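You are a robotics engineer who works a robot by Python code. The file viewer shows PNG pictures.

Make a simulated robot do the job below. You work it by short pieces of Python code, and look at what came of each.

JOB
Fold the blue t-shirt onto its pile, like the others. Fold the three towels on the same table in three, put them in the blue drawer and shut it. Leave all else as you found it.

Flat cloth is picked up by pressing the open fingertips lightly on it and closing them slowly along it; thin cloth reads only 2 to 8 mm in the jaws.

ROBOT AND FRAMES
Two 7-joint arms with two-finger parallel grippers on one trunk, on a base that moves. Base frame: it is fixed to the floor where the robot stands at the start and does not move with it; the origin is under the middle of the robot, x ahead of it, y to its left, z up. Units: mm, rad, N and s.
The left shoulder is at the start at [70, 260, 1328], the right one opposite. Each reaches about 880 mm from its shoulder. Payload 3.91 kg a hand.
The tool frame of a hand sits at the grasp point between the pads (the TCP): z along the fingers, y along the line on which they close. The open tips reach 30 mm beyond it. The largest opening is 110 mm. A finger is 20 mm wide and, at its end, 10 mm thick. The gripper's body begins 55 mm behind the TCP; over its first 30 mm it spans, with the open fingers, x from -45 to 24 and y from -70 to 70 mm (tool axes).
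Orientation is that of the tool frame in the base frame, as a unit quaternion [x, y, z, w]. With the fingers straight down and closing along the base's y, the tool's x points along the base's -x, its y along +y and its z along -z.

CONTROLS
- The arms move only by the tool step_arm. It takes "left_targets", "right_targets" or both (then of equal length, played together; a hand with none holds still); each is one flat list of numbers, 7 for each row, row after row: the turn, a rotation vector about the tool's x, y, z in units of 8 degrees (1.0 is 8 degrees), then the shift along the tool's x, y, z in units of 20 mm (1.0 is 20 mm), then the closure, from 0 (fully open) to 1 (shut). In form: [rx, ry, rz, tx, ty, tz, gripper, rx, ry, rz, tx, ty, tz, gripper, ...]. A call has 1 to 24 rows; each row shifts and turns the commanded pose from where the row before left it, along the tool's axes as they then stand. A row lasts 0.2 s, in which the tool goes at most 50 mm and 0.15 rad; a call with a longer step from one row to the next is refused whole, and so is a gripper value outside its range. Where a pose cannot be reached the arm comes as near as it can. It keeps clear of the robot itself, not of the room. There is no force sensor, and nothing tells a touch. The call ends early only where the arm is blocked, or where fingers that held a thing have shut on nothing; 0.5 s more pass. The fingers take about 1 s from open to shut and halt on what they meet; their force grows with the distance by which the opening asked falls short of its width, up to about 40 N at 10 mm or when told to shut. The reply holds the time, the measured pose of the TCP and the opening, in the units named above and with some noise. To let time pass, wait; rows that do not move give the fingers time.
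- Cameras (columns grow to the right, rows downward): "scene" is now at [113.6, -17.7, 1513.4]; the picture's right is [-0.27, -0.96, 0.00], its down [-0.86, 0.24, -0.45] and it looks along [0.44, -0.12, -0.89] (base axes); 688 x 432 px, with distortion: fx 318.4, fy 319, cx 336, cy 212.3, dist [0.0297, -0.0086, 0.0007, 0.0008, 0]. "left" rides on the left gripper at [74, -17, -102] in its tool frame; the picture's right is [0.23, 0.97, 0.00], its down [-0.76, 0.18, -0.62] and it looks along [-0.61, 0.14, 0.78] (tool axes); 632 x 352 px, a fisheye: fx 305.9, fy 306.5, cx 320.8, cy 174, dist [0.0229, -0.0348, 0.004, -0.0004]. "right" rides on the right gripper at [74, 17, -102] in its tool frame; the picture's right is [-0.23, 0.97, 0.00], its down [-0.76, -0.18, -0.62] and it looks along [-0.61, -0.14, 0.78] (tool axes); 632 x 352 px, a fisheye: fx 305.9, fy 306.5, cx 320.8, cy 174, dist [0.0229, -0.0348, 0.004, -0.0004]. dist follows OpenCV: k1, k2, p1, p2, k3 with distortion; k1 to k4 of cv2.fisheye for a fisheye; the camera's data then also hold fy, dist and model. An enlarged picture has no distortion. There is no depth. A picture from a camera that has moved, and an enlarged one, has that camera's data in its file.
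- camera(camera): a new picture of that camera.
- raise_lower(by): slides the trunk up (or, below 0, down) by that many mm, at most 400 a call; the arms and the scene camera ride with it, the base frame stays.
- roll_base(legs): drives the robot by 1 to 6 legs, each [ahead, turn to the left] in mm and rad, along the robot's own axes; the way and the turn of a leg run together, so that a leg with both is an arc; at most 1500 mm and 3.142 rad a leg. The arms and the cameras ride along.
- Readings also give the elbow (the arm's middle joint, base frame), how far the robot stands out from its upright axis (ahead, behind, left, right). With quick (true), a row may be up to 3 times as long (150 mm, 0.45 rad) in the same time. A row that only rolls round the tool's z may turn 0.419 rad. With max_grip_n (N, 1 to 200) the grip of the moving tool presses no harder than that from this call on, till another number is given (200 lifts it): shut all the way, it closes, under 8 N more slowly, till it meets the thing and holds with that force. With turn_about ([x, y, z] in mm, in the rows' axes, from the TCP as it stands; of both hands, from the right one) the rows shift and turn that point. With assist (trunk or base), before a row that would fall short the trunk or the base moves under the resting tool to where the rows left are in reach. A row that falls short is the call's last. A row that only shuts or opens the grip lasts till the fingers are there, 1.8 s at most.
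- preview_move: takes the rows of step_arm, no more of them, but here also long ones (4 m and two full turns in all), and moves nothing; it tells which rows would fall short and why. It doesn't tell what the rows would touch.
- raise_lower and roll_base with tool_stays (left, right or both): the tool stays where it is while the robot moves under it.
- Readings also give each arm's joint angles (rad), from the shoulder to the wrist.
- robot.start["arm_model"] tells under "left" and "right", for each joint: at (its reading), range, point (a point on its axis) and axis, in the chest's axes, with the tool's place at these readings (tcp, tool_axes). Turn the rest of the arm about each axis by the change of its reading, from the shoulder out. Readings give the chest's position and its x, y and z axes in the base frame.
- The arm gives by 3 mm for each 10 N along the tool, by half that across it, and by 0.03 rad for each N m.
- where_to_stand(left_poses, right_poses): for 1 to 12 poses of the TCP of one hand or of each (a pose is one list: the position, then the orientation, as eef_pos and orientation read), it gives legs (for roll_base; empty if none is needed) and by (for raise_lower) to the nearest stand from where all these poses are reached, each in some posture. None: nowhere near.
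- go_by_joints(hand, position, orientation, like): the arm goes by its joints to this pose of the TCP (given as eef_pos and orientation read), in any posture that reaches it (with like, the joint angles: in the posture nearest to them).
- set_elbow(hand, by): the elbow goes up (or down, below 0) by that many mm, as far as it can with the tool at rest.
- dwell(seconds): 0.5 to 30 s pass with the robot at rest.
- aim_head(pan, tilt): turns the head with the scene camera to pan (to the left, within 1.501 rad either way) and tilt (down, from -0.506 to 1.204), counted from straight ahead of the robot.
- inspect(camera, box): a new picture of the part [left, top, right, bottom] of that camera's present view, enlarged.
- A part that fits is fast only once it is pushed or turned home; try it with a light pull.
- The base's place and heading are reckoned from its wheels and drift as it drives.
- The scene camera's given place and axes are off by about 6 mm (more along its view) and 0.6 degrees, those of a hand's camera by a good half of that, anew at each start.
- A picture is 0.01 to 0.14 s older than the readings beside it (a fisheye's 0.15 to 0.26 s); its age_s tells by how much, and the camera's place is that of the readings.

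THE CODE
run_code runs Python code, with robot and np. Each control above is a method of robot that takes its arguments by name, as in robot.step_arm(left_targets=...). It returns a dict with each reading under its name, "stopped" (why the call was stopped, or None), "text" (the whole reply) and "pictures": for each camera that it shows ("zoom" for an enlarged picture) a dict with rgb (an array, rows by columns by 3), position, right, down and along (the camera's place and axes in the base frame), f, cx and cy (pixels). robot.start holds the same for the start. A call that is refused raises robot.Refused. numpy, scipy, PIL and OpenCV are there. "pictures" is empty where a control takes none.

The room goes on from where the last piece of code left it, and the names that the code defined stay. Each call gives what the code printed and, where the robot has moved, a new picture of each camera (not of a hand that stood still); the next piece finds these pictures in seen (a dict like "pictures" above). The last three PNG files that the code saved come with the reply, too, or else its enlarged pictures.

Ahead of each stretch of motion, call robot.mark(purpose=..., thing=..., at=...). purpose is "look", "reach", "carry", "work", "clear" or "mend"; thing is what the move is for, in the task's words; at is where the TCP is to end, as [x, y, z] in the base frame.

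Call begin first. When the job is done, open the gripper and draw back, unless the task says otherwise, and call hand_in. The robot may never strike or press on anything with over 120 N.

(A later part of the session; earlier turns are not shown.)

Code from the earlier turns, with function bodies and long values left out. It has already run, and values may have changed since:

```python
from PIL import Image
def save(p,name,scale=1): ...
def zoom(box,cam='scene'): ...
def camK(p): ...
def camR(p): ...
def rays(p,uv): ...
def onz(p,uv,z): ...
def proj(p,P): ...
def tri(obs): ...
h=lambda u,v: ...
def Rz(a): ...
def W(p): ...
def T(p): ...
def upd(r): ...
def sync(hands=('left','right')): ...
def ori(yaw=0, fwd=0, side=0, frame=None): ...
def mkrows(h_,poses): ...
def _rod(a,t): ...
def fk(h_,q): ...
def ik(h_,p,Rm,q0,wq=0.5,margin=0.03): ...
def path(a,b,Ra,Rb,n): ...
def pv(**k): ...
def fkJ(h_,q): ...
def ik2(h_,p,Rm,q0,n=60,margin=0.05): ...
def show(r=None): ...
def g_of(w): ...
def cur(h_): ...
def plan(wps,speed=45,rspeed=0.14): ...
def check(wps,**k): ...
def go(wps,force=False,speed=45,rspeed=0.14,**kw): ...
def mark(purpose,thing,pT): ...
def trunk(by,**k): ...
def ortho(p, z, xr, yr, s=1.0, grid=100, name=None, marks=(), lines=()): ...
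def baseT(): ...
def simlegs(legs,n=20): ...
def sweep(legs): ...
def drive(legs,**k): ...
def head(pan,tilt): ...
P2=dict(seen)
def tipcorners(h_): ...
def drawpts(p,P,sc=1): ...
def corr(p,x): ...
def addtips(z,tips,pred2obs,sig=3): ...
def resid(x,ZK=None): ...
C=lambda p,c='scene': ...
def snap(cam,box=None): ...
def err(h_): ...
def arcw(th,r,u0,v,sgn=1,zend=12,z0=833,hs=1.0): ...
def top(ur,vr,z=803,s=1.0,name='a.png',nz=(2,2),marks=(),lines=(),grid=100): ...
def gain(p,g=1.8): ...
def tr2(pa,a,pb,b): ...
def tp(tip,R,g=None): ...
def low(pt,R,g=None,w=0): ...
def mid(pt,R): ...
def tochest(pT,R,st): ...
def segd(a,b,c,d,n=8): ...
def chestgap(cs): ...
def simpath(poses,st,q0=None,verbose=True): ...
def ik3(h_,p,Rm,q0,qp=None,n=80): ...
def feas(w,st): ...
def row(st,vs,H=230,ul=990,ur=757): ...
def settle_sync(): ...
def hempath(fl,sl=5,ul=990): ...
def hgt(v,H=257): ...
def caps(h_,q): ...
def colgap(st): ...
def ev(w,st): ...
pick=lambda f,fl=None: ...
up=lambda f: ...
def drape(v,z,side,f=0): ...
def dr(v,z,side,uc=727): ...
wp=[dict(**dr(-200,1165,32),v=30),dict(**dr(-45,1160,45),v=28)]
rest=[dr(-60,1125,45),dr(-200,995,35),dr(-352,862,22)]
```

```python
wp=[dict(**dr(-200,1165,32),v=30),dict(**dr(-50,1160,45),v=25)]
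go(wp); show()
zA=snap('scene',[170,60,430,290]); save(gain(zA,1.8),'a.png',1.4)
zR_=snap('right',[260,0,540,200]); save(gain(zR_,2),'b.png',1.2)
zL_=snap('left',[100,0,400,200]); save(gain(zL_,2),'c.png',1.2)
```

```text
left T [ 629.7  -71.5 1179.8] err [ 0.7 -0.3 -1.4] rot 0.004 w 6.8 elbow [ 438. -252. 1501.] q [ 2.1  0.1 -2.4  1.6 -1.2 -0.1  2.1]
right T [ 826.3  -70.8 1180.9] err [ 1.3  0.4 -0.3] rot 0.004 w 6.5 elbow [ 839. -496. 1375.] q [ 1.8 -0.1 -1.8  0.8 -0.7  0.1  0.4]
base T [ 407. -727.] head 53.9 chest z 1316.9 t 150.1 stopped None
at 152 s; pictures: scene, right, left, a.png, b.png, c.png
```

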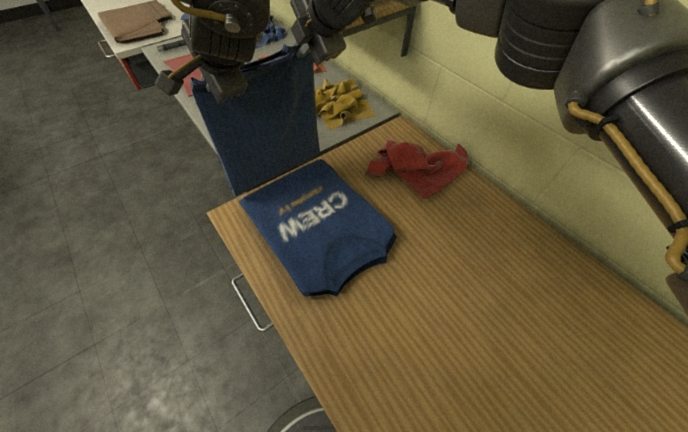

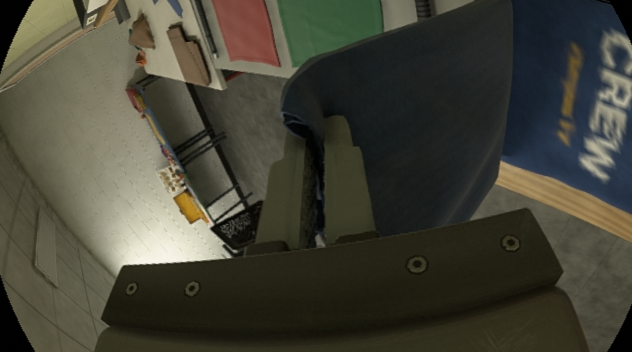

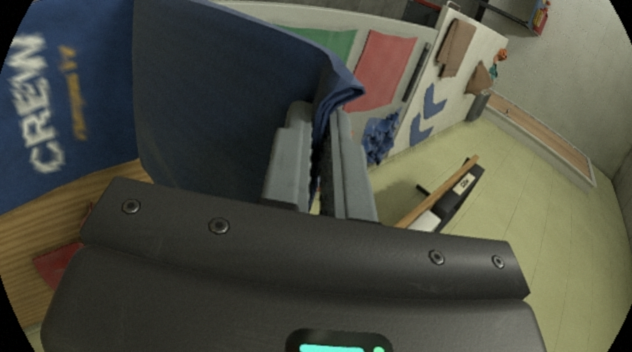

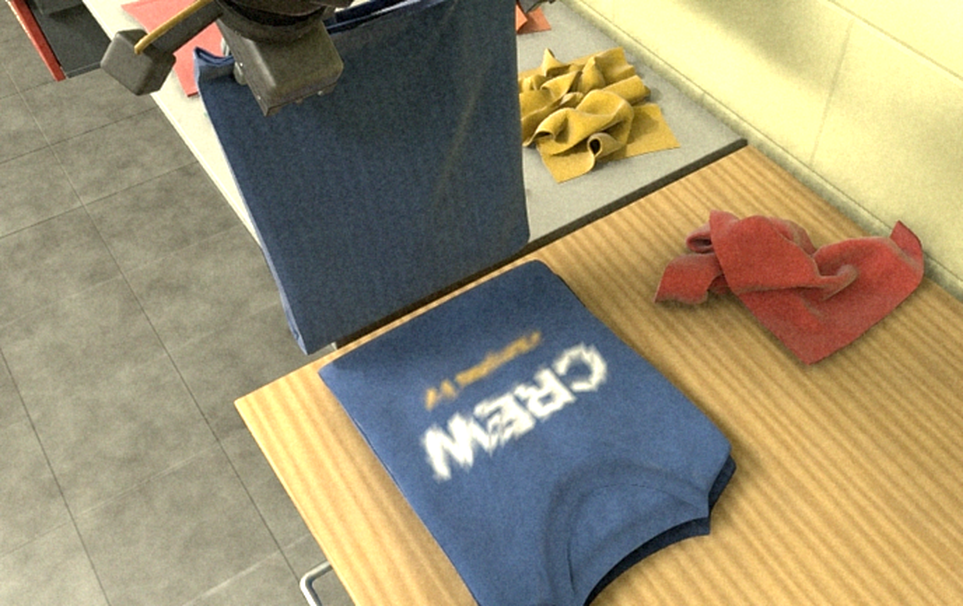

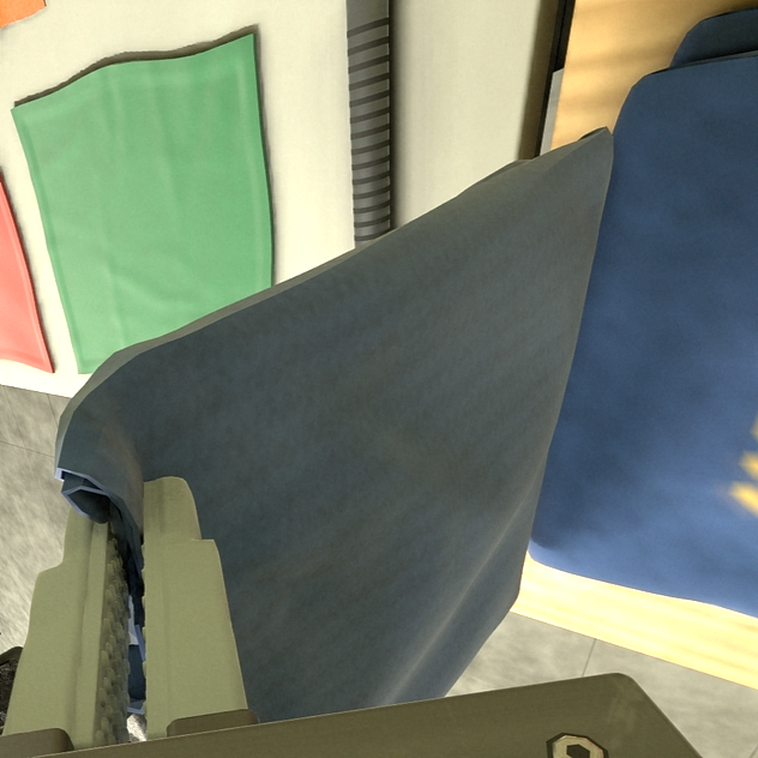

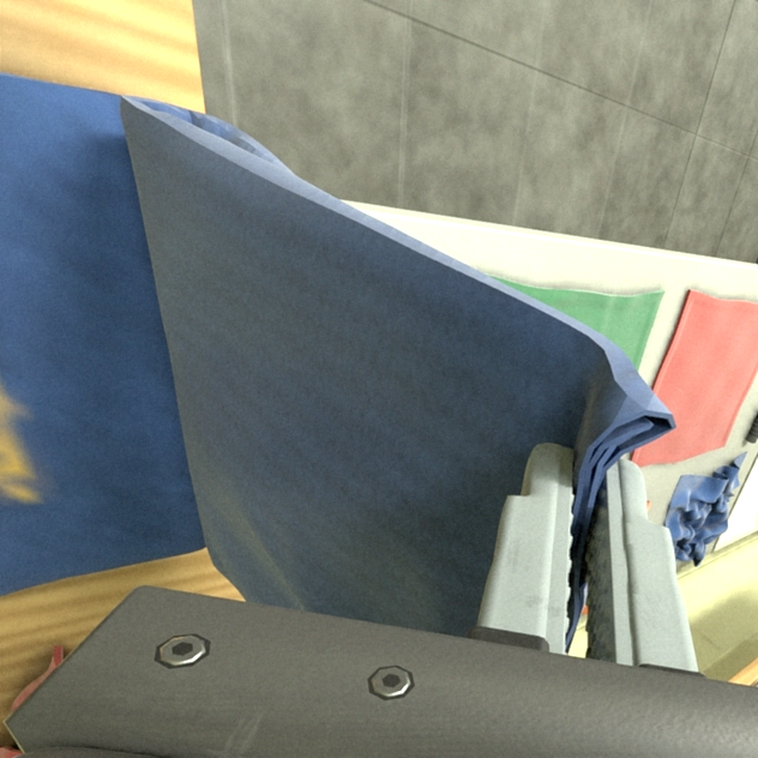

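```python
print('near bottom',tr2(zA,(307/1.4,353/1.4),zL_,(123/1.2,98/1.2)))
print('far bottom',tr2(zA,(527/1.4,243/1.4),zR_,(608/1.2,129/1.2)))
_=ortho([snap('scene'),snap('scene',[220,140,420,310])],837,(540,940),(-460,20),s=1.6,grid=50,name='a.png')
```

```text
near bottom (array([592.8, -68.9, 878.6]), array([0.6, 1.6]))
far bottom (array([850.8, -60.4, 866.4]), array([0.2, 1. ]))
at 152 s; pictures: a.png
```

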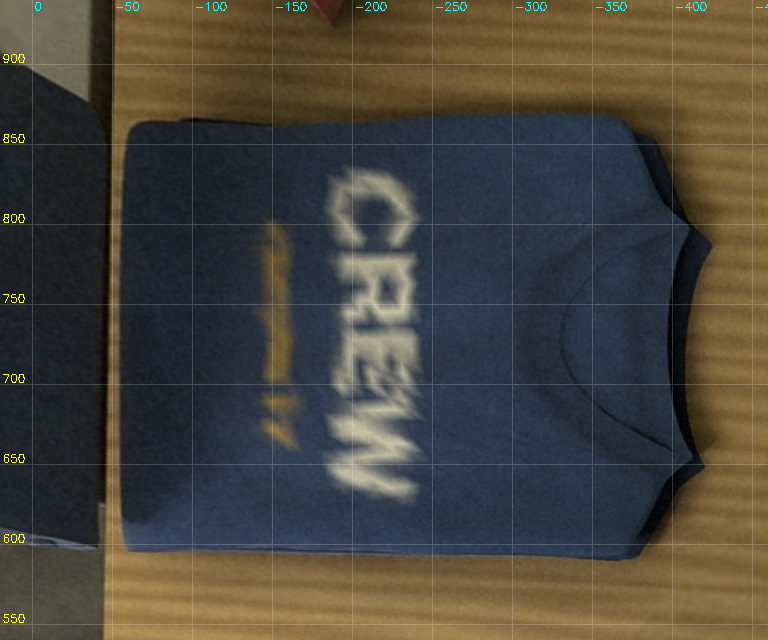

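```python
wp=[dict(**dr(-46,1130,45,730),v=16),dict(**dr(-85,1100,43,731),v=20),dict(**dr(-200,1000,36,731),v=26)]
go(wp); show()
save(gain(snap('scene',[190,110,430,320]),1.8),'a.png',1.4)
```

```text
left T [ 633.9 -217.9 1023.2] err [ 0.9 -0.2 -1.1] rot 0.006 w 6.8 elbow [ 511. -267. 1405.] q [ 1.9 -0.1 -2.3  1.8 -1.3 -0.2  2.5]
right T [ 830.8 -217.4 1023.3] err [ 1.8  0.3 -1. ] rot 0.004 w 6.5 elbow [ 940. -569. 1315.] q [ 1.6  0.3 -1.9  1.5 -0.7 -0.3  0.5]
base T [ 407. -727.] head 53.9 chest z 1316.9 t 154.4 stopped None
at 155 s; pictures: scene, right, left, a.png
```

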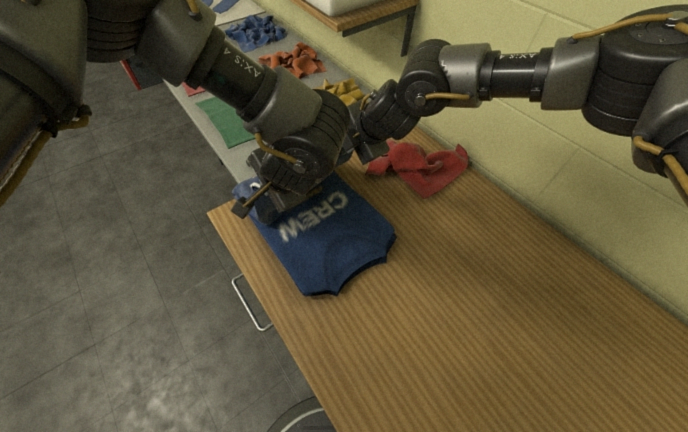

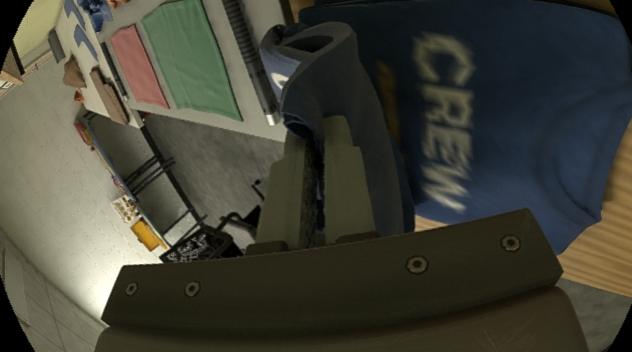

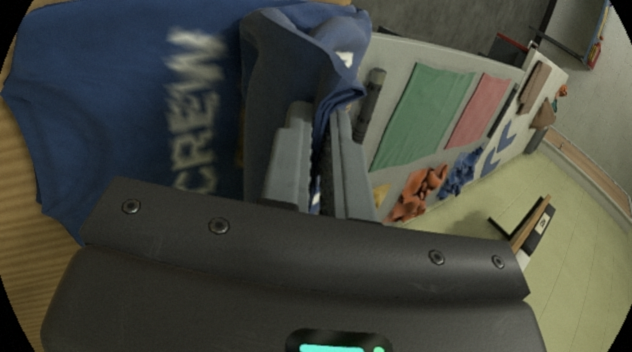

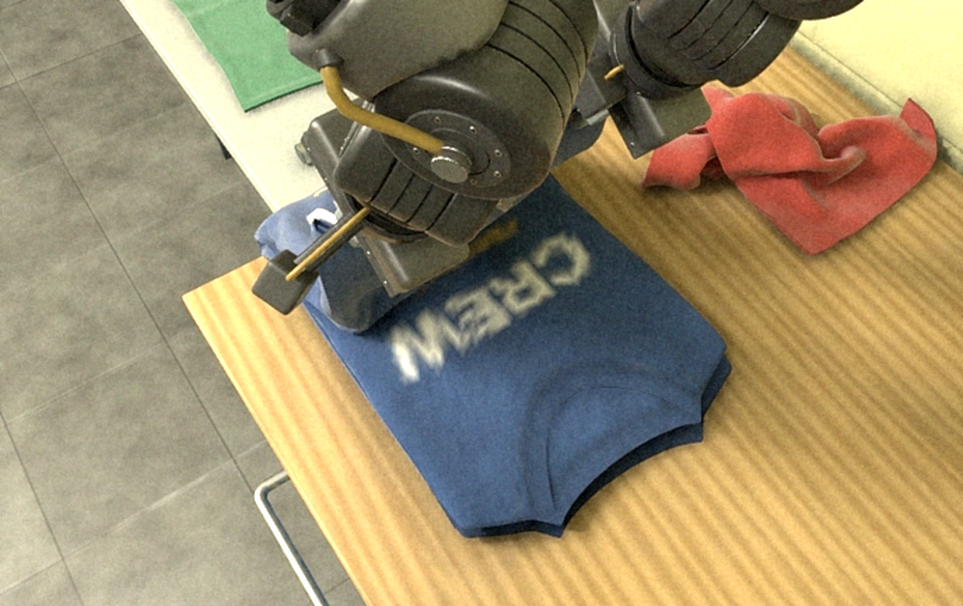

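```python
zR_=snap('right',[230,0,450,170]); save(gain(zR_,2.4),'b.png',1.3)
zL_=snap('left',[200,0,420,170]); save(gain(zL_,2.2),'c.png',1.3)
```

```text
at 155 s; pictures: b.png, c.png
```

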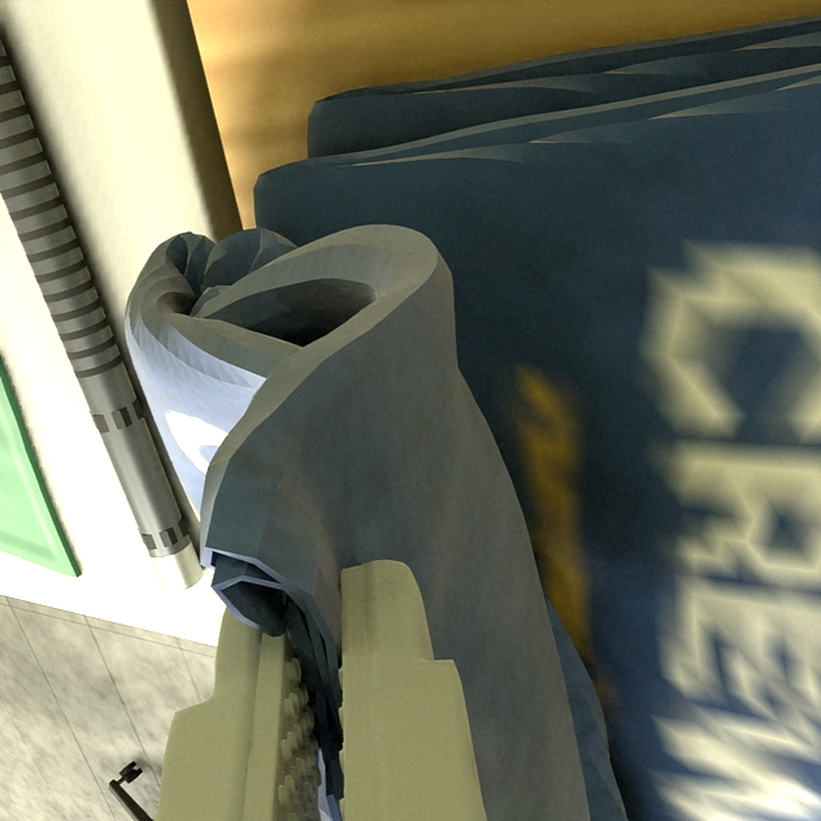

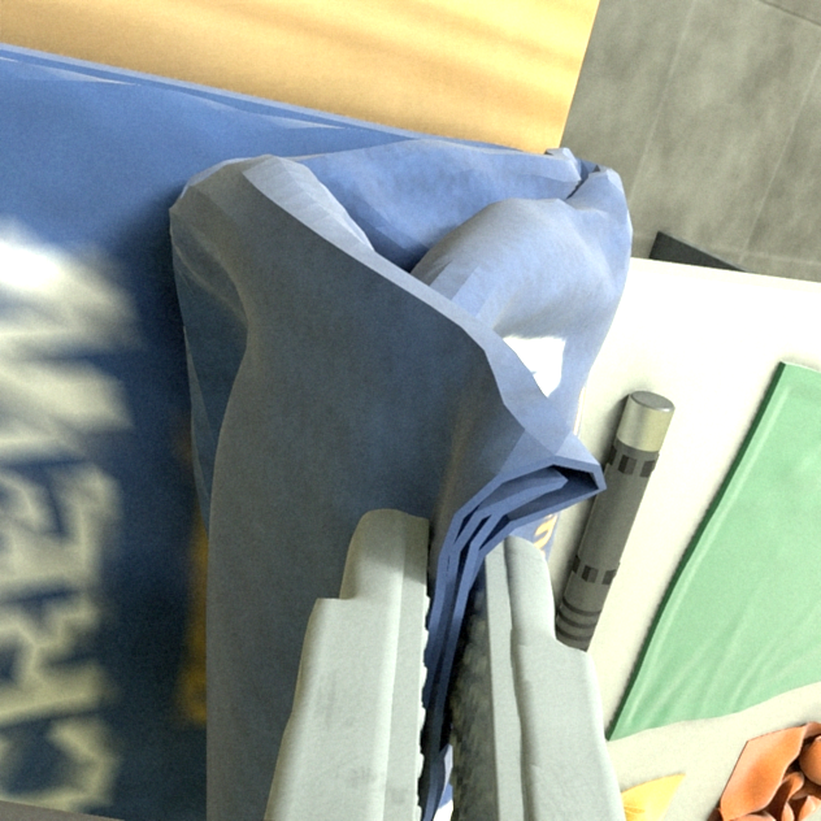

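```python
wp=[dict(**dr(-255,1030,32,731),v=22),dict(**dr(-300,985,28,731),v=22)]
print(check(wp)); go(wp); show()
zR_=snap('right',[150,0,450,200]); save(gain(zR_,2.4),'b.png',1.3)
zL_=snap('left',[200,0,500,200]); save(gain(zL_,2.2),'c.png',1.3)
```

```text
(6, 'every row is in reach')
left T [ 633.8 -314.2 1009.3] err [ 0.8 -0.1 -2.2] rot 0.004 w 6.8 elbow [ 536. -295. 1398.] q [ 1.8 -0.2 -2.2  1.9 -1.3 -0.2  2.7]
right T [ 830.1 -313.7 1010.2] err [ 1.1  0.4 -1.3] rot 0.002 w 6.5 elbow [ 971. -609. 1328.] q [ 1.6  0.4 -1.9  1.8 -0.8 -0.3  0.7]
base T [ 407. -727.] head 53.9 chest z 1317.3 t 157.0 stopped None
at 158 s; pictures: scene, right, left, b.png, c.png
```

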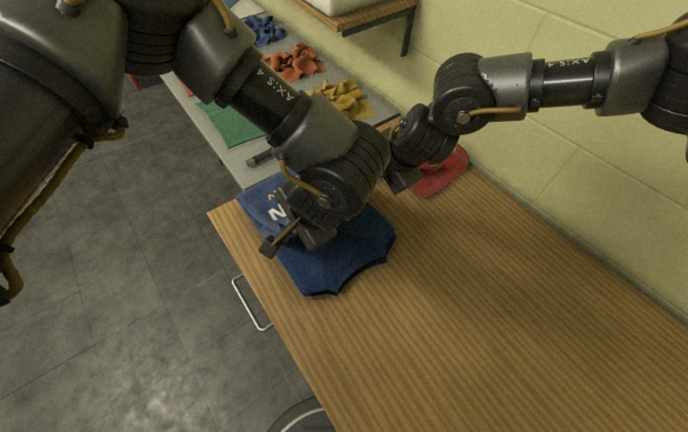

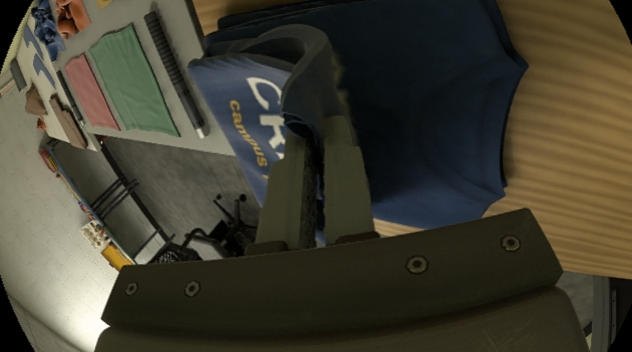

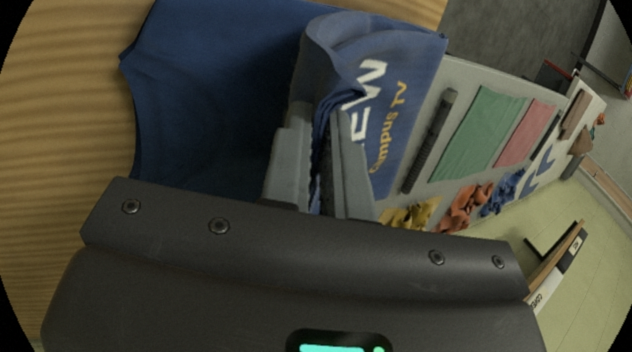

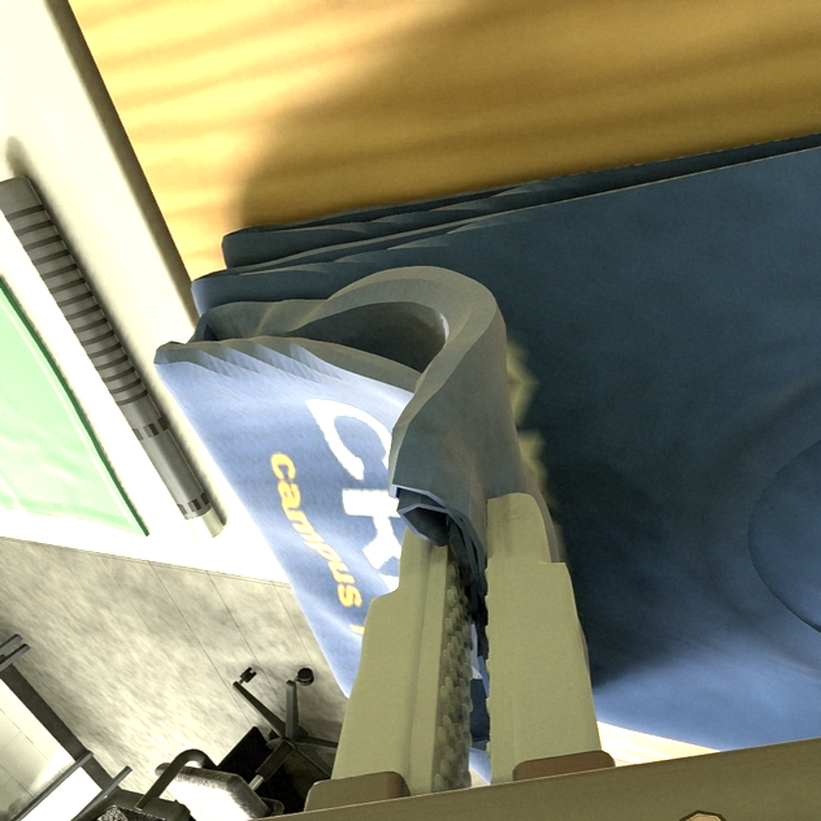

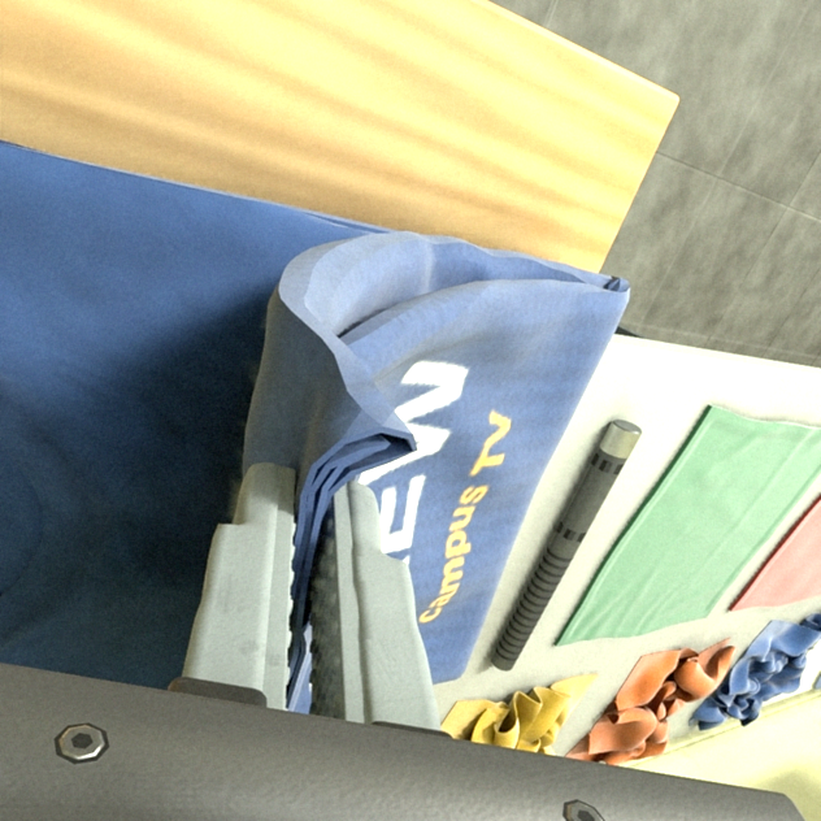

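```python
wp=[dict(**dr(-330,930,24,731),v=22),dict(**dr(-350,872,22,731),v=20)]
print(check(wp)); go(wp); show()
zR_=snap('right',[100,0,450,200]); save(gain(zR_,2.4),'b.png',1.3)
zL_=snap('left',[200,0,550,200]); save(gain(zL_,2.2),'c.png',1.3)
_=ortho([snap('scene'),snap('scene',[220,140,420,310])],855,(540,940),(-460,20),s=1.6,grid=50,name='a.png',lines=[[(596,-55),(865,-55),(870,-370),(800,-411),(652,-413),(592,-378),(596,-55)]])
```

```text
(7, 'every row is in reach')
left T [ 633.2 -361.2  898.4] err [ 0.2  0.  -1.4] rot 0.006 w 6.8 elbow [ 550. -301. 1292.] q [ 1.6 -0.3 -2.2  1.7 -1.3 -0.3  2.7]
right T [ 829.9 -360.3  899. ] err [ 0.9  0.9 -0.8] rot 0.002 w 6.5 elbow [ 970. -613. 1262.] q [ 1.4  0.4 -2.   1.7 -0.7 -0.4  0.6]
base T [ 407. -727.] head 53.9 chest z 1318.4 t 159.4 stopped None
at 160 s; pictures: scene, right, left, b.png, c.png, a.png
```

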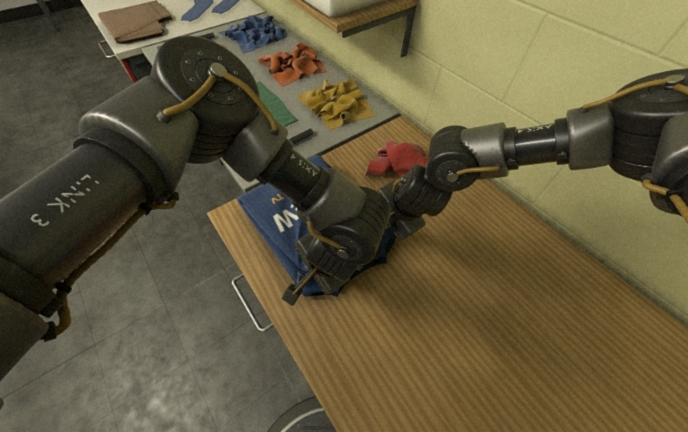

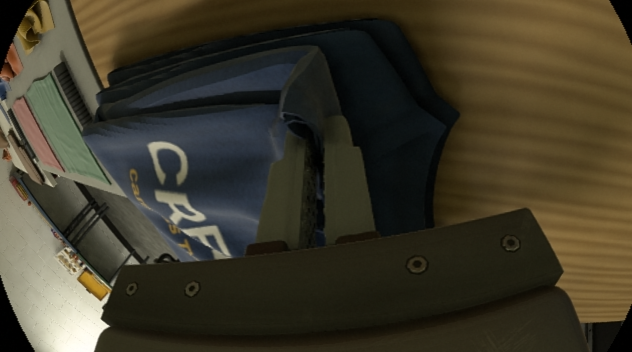

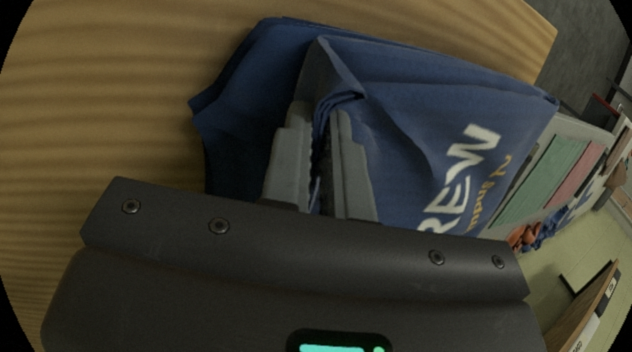

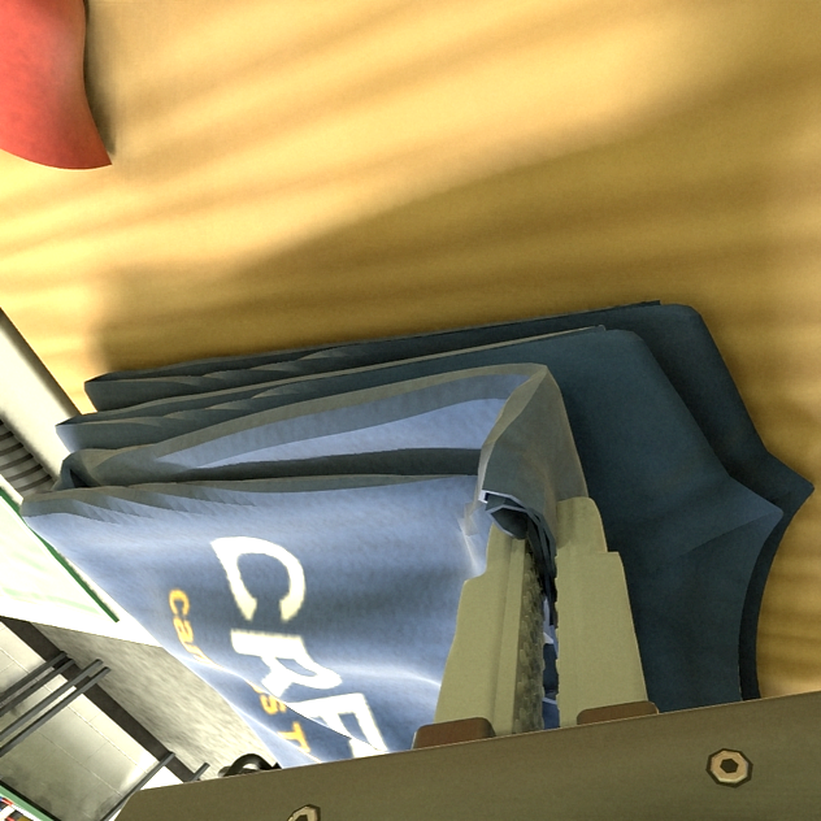

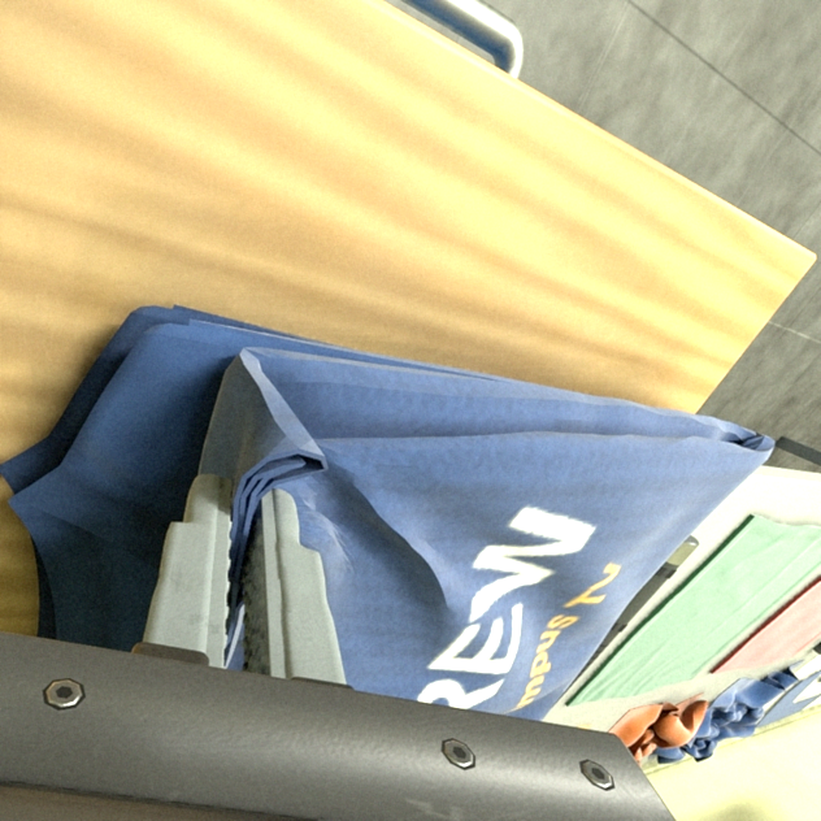

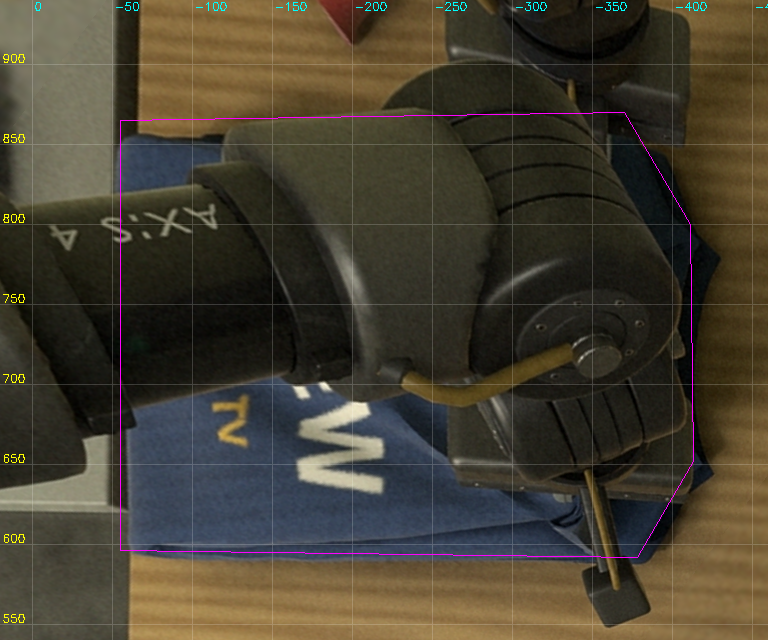

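```python
def rel(side,dv=0):
    def d2(v,z,s,g,sp=0): return dict(left=tp([633-sp,v,z],ori(0,0,s),g),right=tp([829+sp,v,z],ori(180,0,s),g))
    return [dict(**d2(-356,860,side,1),v=15),dict(**d2(-376,858,side,g_of(32)),n=3),dict(**d2(-398,868,side-4,g_of(32)),n=2),dict(**d2(-412,925,side-12,g_of(40),10),n=2)]
for s in (38,32,27,22,18): print(s,check(rel(s)))
```

```text
38 (9, 'left hand would fall short: row 2, 4 (row 2: joint 2, 5 at its end (1 is at the shoulder); short by 6.0 mm and 0.07 rad; another posture of the arm reaches the last pose')
32 (9, 'left hand would fall short: row 5 (row 5: joint 2, 5 at its end (1 is at the shoulder); short by 6.0 mm and 0.0 rad; another posture of the arm reaches the last pose')
27 (9, 'every row is in reach')
22 (8, 'every row is in reach')
18 (8, 'every row is in reach')
at 160 s; pictures: scene
```

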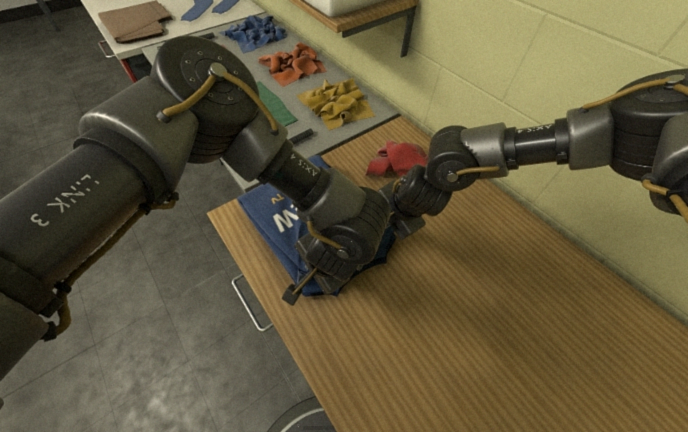

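```python
wp=rel(27)
go(wp[:1]); mark('clear','blue t-shirt',[520,-330,1000])
wp=wp[1:]+[dict(left=([470,-290,990],ori(-15,0,0),g_of(44)),right=([930,-560,990],ori(170,0,0),g_of(44)))]
print(check(wp)); go(wp); show()
_=ortho([snap('scene'),snap('scene',[220,140,420,310])],857,(540,940),(-460,20),s=1.8,grid=50,name='a.png',lines=[[(596,-55),(865,-55),(870,-370),(800,-411),(652,-413),(592,-378),(596,-55)]])
save(gain(snap('scene',[220,140,420,310]),1.7),'b.png',1.5)
```

```text
(12, 'every row is in reach')
left T [ 471.1 -289.8  988.4] err [ 1.1  0.2 -1.6] rot 0.005 w 43.5 elbow [ 317. -148. 1359.] q [ 1.7  0.5 -2.1  2.3 -1.1 -0.2  2.1]
right T [ 930.2 -559.6  989.3] err [ 0.2  0.4 -0.7] rot 0.003 w 43.2 elbow [1029. -748. 1354.] q [ 1.8  0.8 -2.1  2.1 -1.1 -0.1  0.8]
base T [ 407. -727.] head 53.9 chest z 1316.8 t 165.0 stopped None
at 165 s; pictures: scene, right, left, a.png, b.png
```

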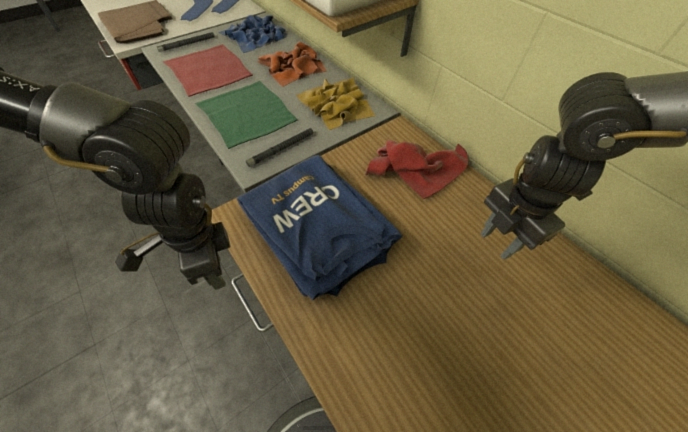

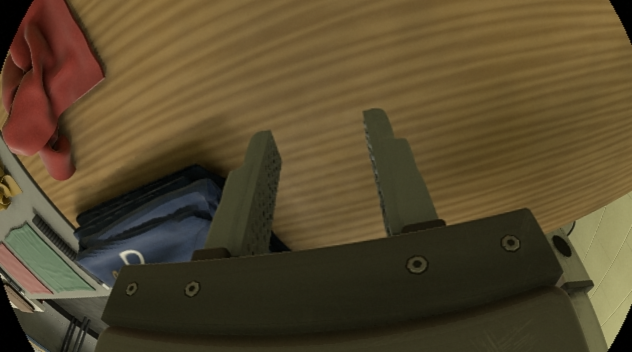

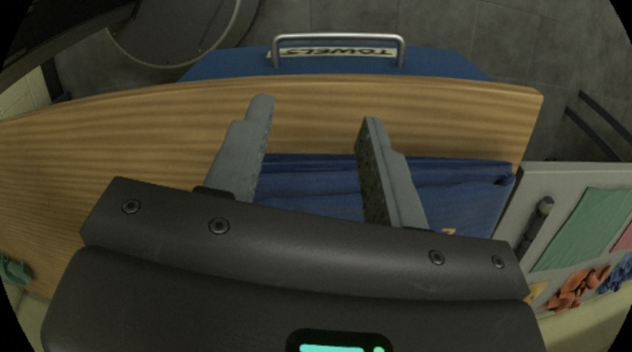

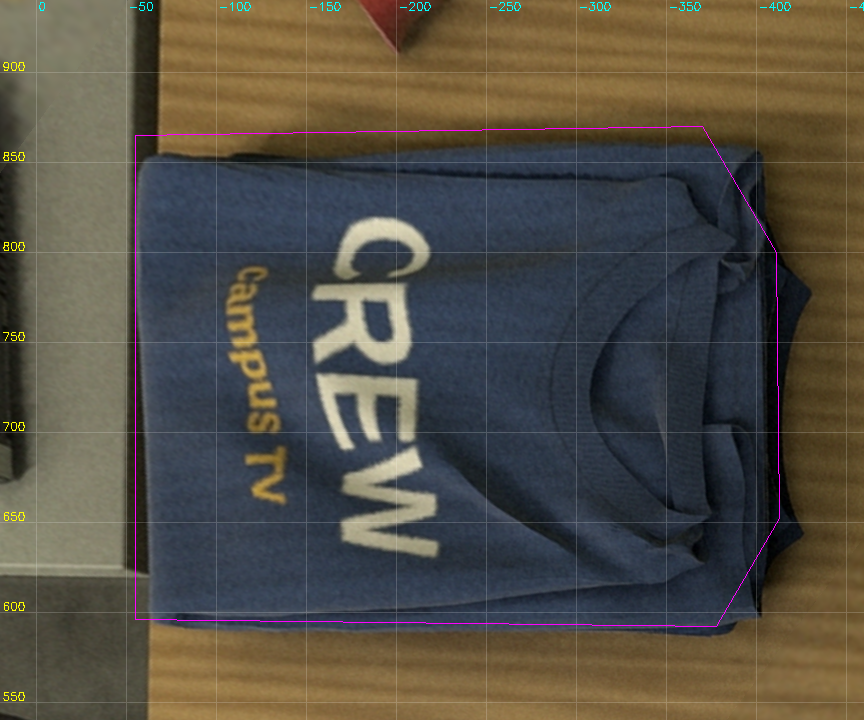

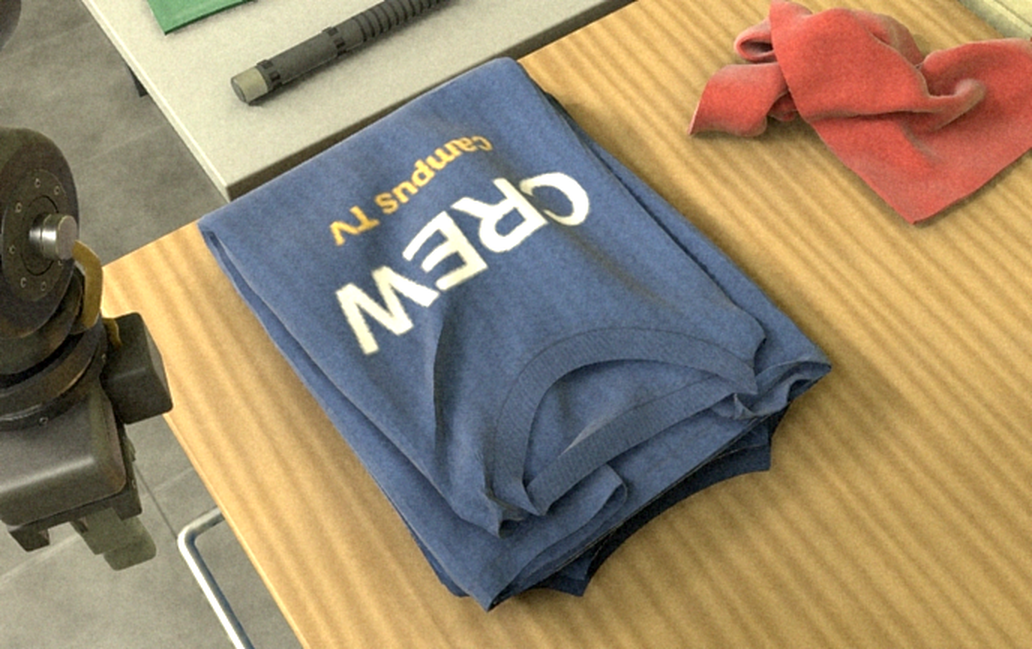

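```python
P4=dict(seen)
zA=snap('scene',[358,128,478,204]); save(gain(zA,1.3),'a.png',1.6)
zB=snap('right',[0,0,150,190]); save(gain(zB,1.6),'b.png',1.3)
_=ortho([snap('scene'),zA],803,(880,1330),(-420,-40),s=2,grid=50,name='c.png')
```

```text
at 165 s; pictures: a.png, b.png, c.png
```

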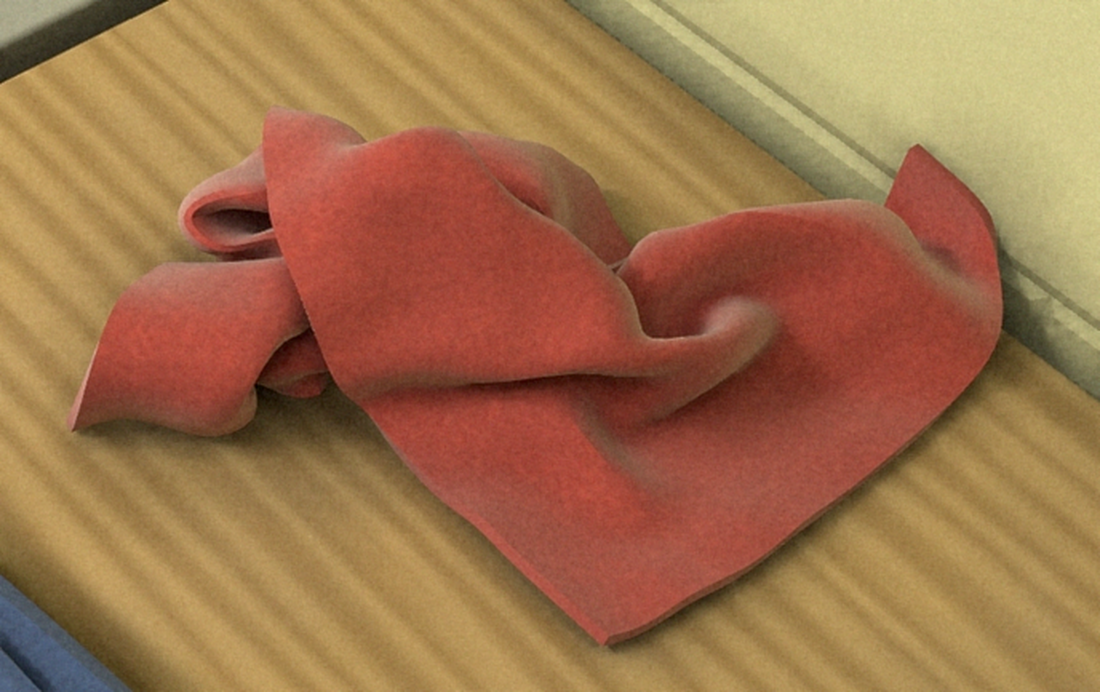

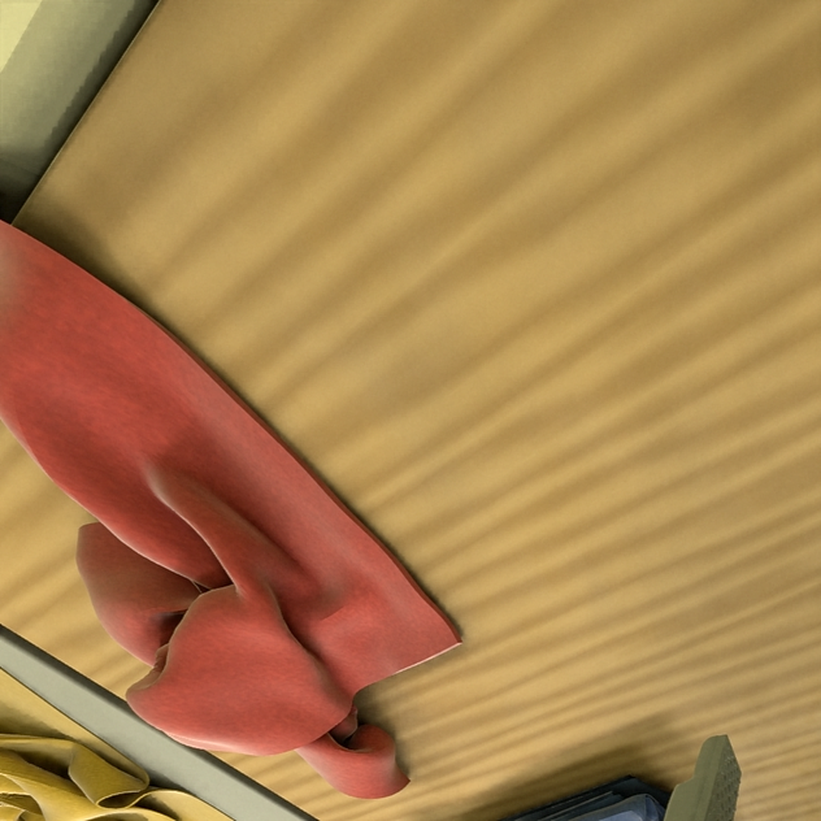

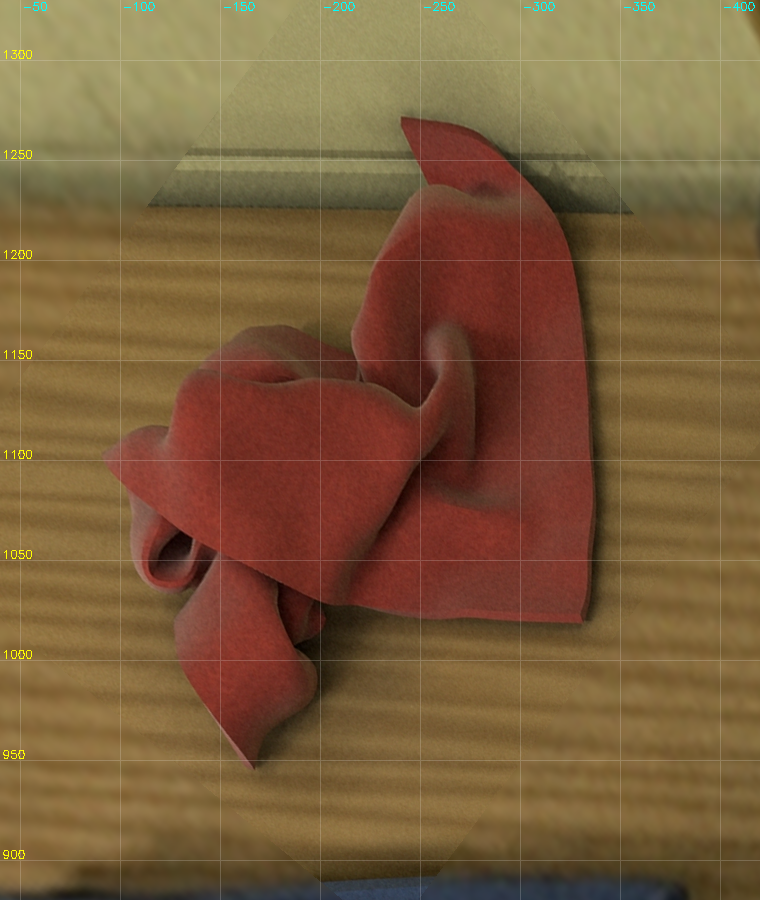

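```python
zB=snap('left',[255,15,425,100]); save(gain(zB,1.8),'b.png',1.5)
zA=snap('scene',[205,260,305,345]); save(gain(zA,1.6),'a.png',1.3)
print(zA['rgb'].shape,zB['rgb'].shape)
```

```text
(433, 688, 3) (632, 632, 3)
at 165 s; pictures: b.png, a.png
```

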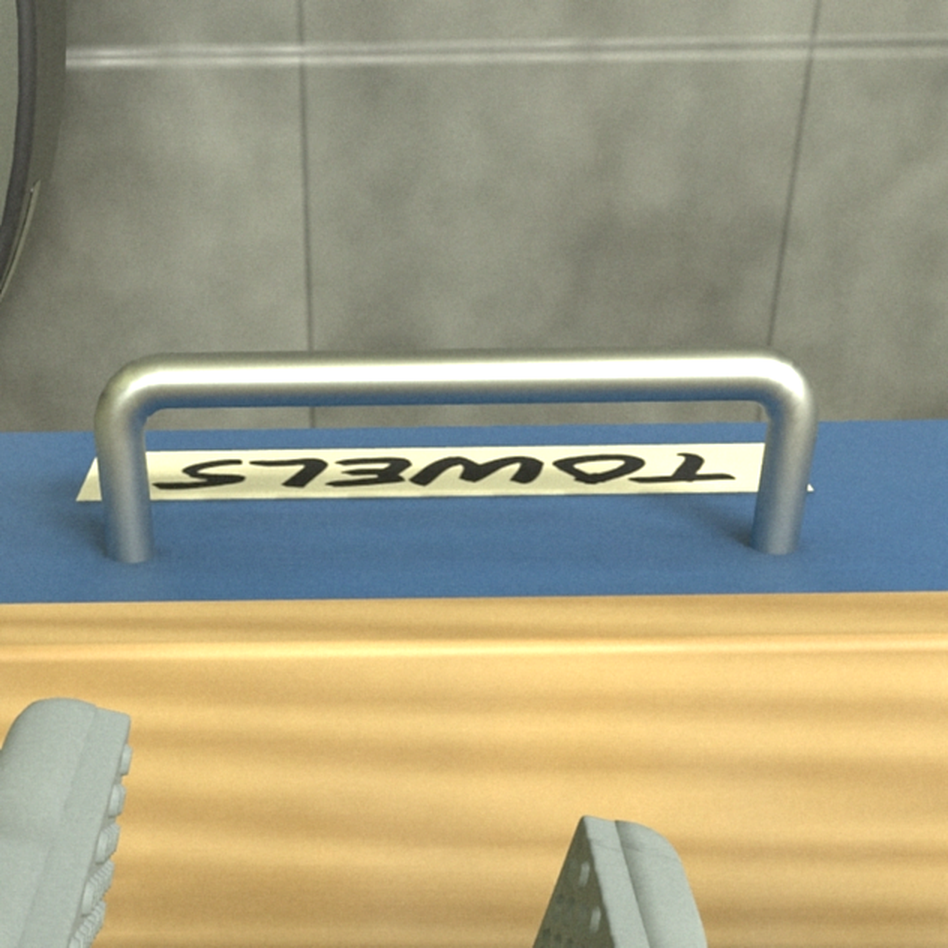

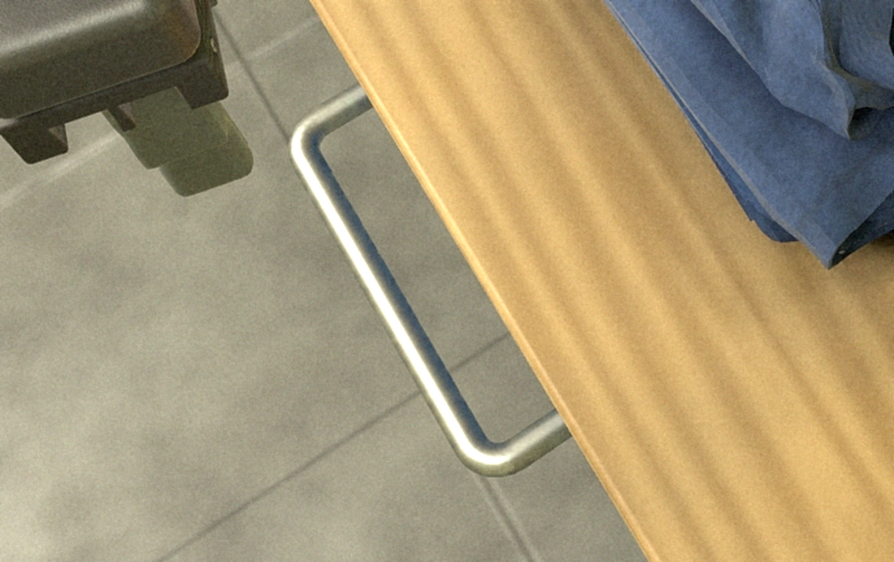

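```python
a=tr2(zA,(307/1.3,138/1.3),zB,(785/1.5,385/1.5)); b=tr2(zA,(490/1.3,460/1.3),zB,(128/1.5,392/1.5)); print(a,b)
zh=(a[0][2]+b[0][2])/2
print('feet',T(onz(zB,[(130/1.5,553/1.5),(776/1.5,546/1.5)],zh)),'bar',T(onz(zB,[(450/1.5,350/1.5),(450/1.5,377/1.5),(450/1.5,404/1.5)],zh)))
print('table edge',T(onz(zB,[(450/1.5,644/1.5)],800)),T(onz(zA,[(480/1.3,275/1.3)],800)))
print('bar from P2',T(onz(C(P2['scene']),[(115,405)],zh)))
def hand_R(lean,yaw=-90): return ori(yaw,lean,0)
for lean in (40,50,60):
  for yaw in (-90,90):
    R_=hand_R(lean,yaw)
    print(lean,yaw,check([dict(left=([400,-255,830],R_,g_of(40))),dict(left=([425,-255,745],R_)),dict(left=([460,-255,712],R_)),dict(left=([150,-255,712],R_))]))
```

```text
(array([ 487.8, -189.7,  718.2]), array([0.9, 1.4])) (array([ 484.1, -341.4,  718.2]), array([0.7, 1.1]))
feet [[ 521.2 -345.6  718.2]
 [ 525.1 -186.3  718.2]] bar [[ 478.1 -266.8  718.2]
 [ 483.8 -266.8  718.2]
 [ 489.6 -266.8  718.2]]
table edge [[ 514.2 -270.8  800. ]] [[ 511.6 -315.   800. ]]
bar from P2 [[ 477.2 -263.1  718.2]]
40 -90 (22, 'every row is in reach')
40 90 (25, 'every row is in reach')
50 -90 (22, 'every row is in reach')
50 90 (26, 'every row is in reach')
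60 -90 (23, 'every row is in reach')
60 90 (26, 'every row is in reach')
at 165 s; pictures: scene
```

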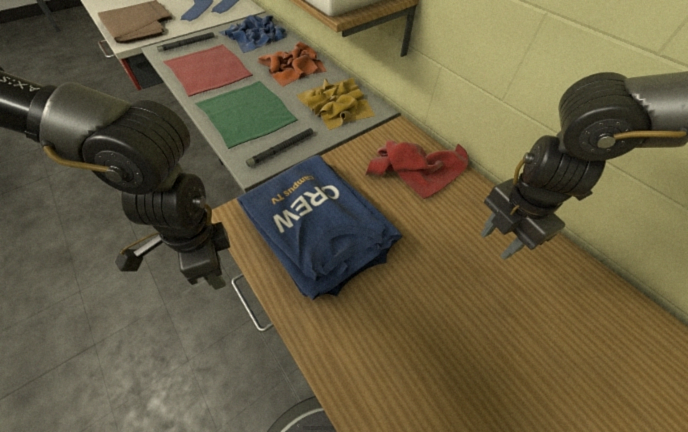

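```python
RH=Rz(np.radians(-1.2))*ori(-90,50,0); dH=T(RH.apply([0,0,1])); BAR=np.array([483.5,-266,718.])
mark('reach','blue drawer (handle)',BAR-16*dH)
go([dict(left=([425,-272,880],ori(-55,25,0),g_of(40))),dict(left=(BAR-85*dH,RH,g_of(38))),dict(left=(BAR-45*dH,),v=20)]); show()
zB=snap('left',[200,20,460,210]); Image.fromarray(drawpts(dict(zB,rgb=gain(zB)),W([BAR+[0,k,0] for k in range(-80,81,10)]))).save('a.png')
```

```text
left T [ 449.4 -263.9  745.5] err [ 0.3  1.4 -1.4] rot 0.003 w 37.4 elbow [ 131. -214. 1117.] q [ 0.8  0.8 -2.1  1.6  0.4 -0.1 -0.6]
right T [ 929.7 -559.5  989.7] err [-0.3  0.5 -0.3] rot 0.003 w 43.2 elbow [1029. -748. 1354.] q [ 1.8  0.8 -2.1  2.1 -1.1 -0.1  0.8]
base T [ 407. -727.] head 53.9 chest z 1317.3 t 168.2 stopped None
at 168 s; pictures: scene, left, a.png
```

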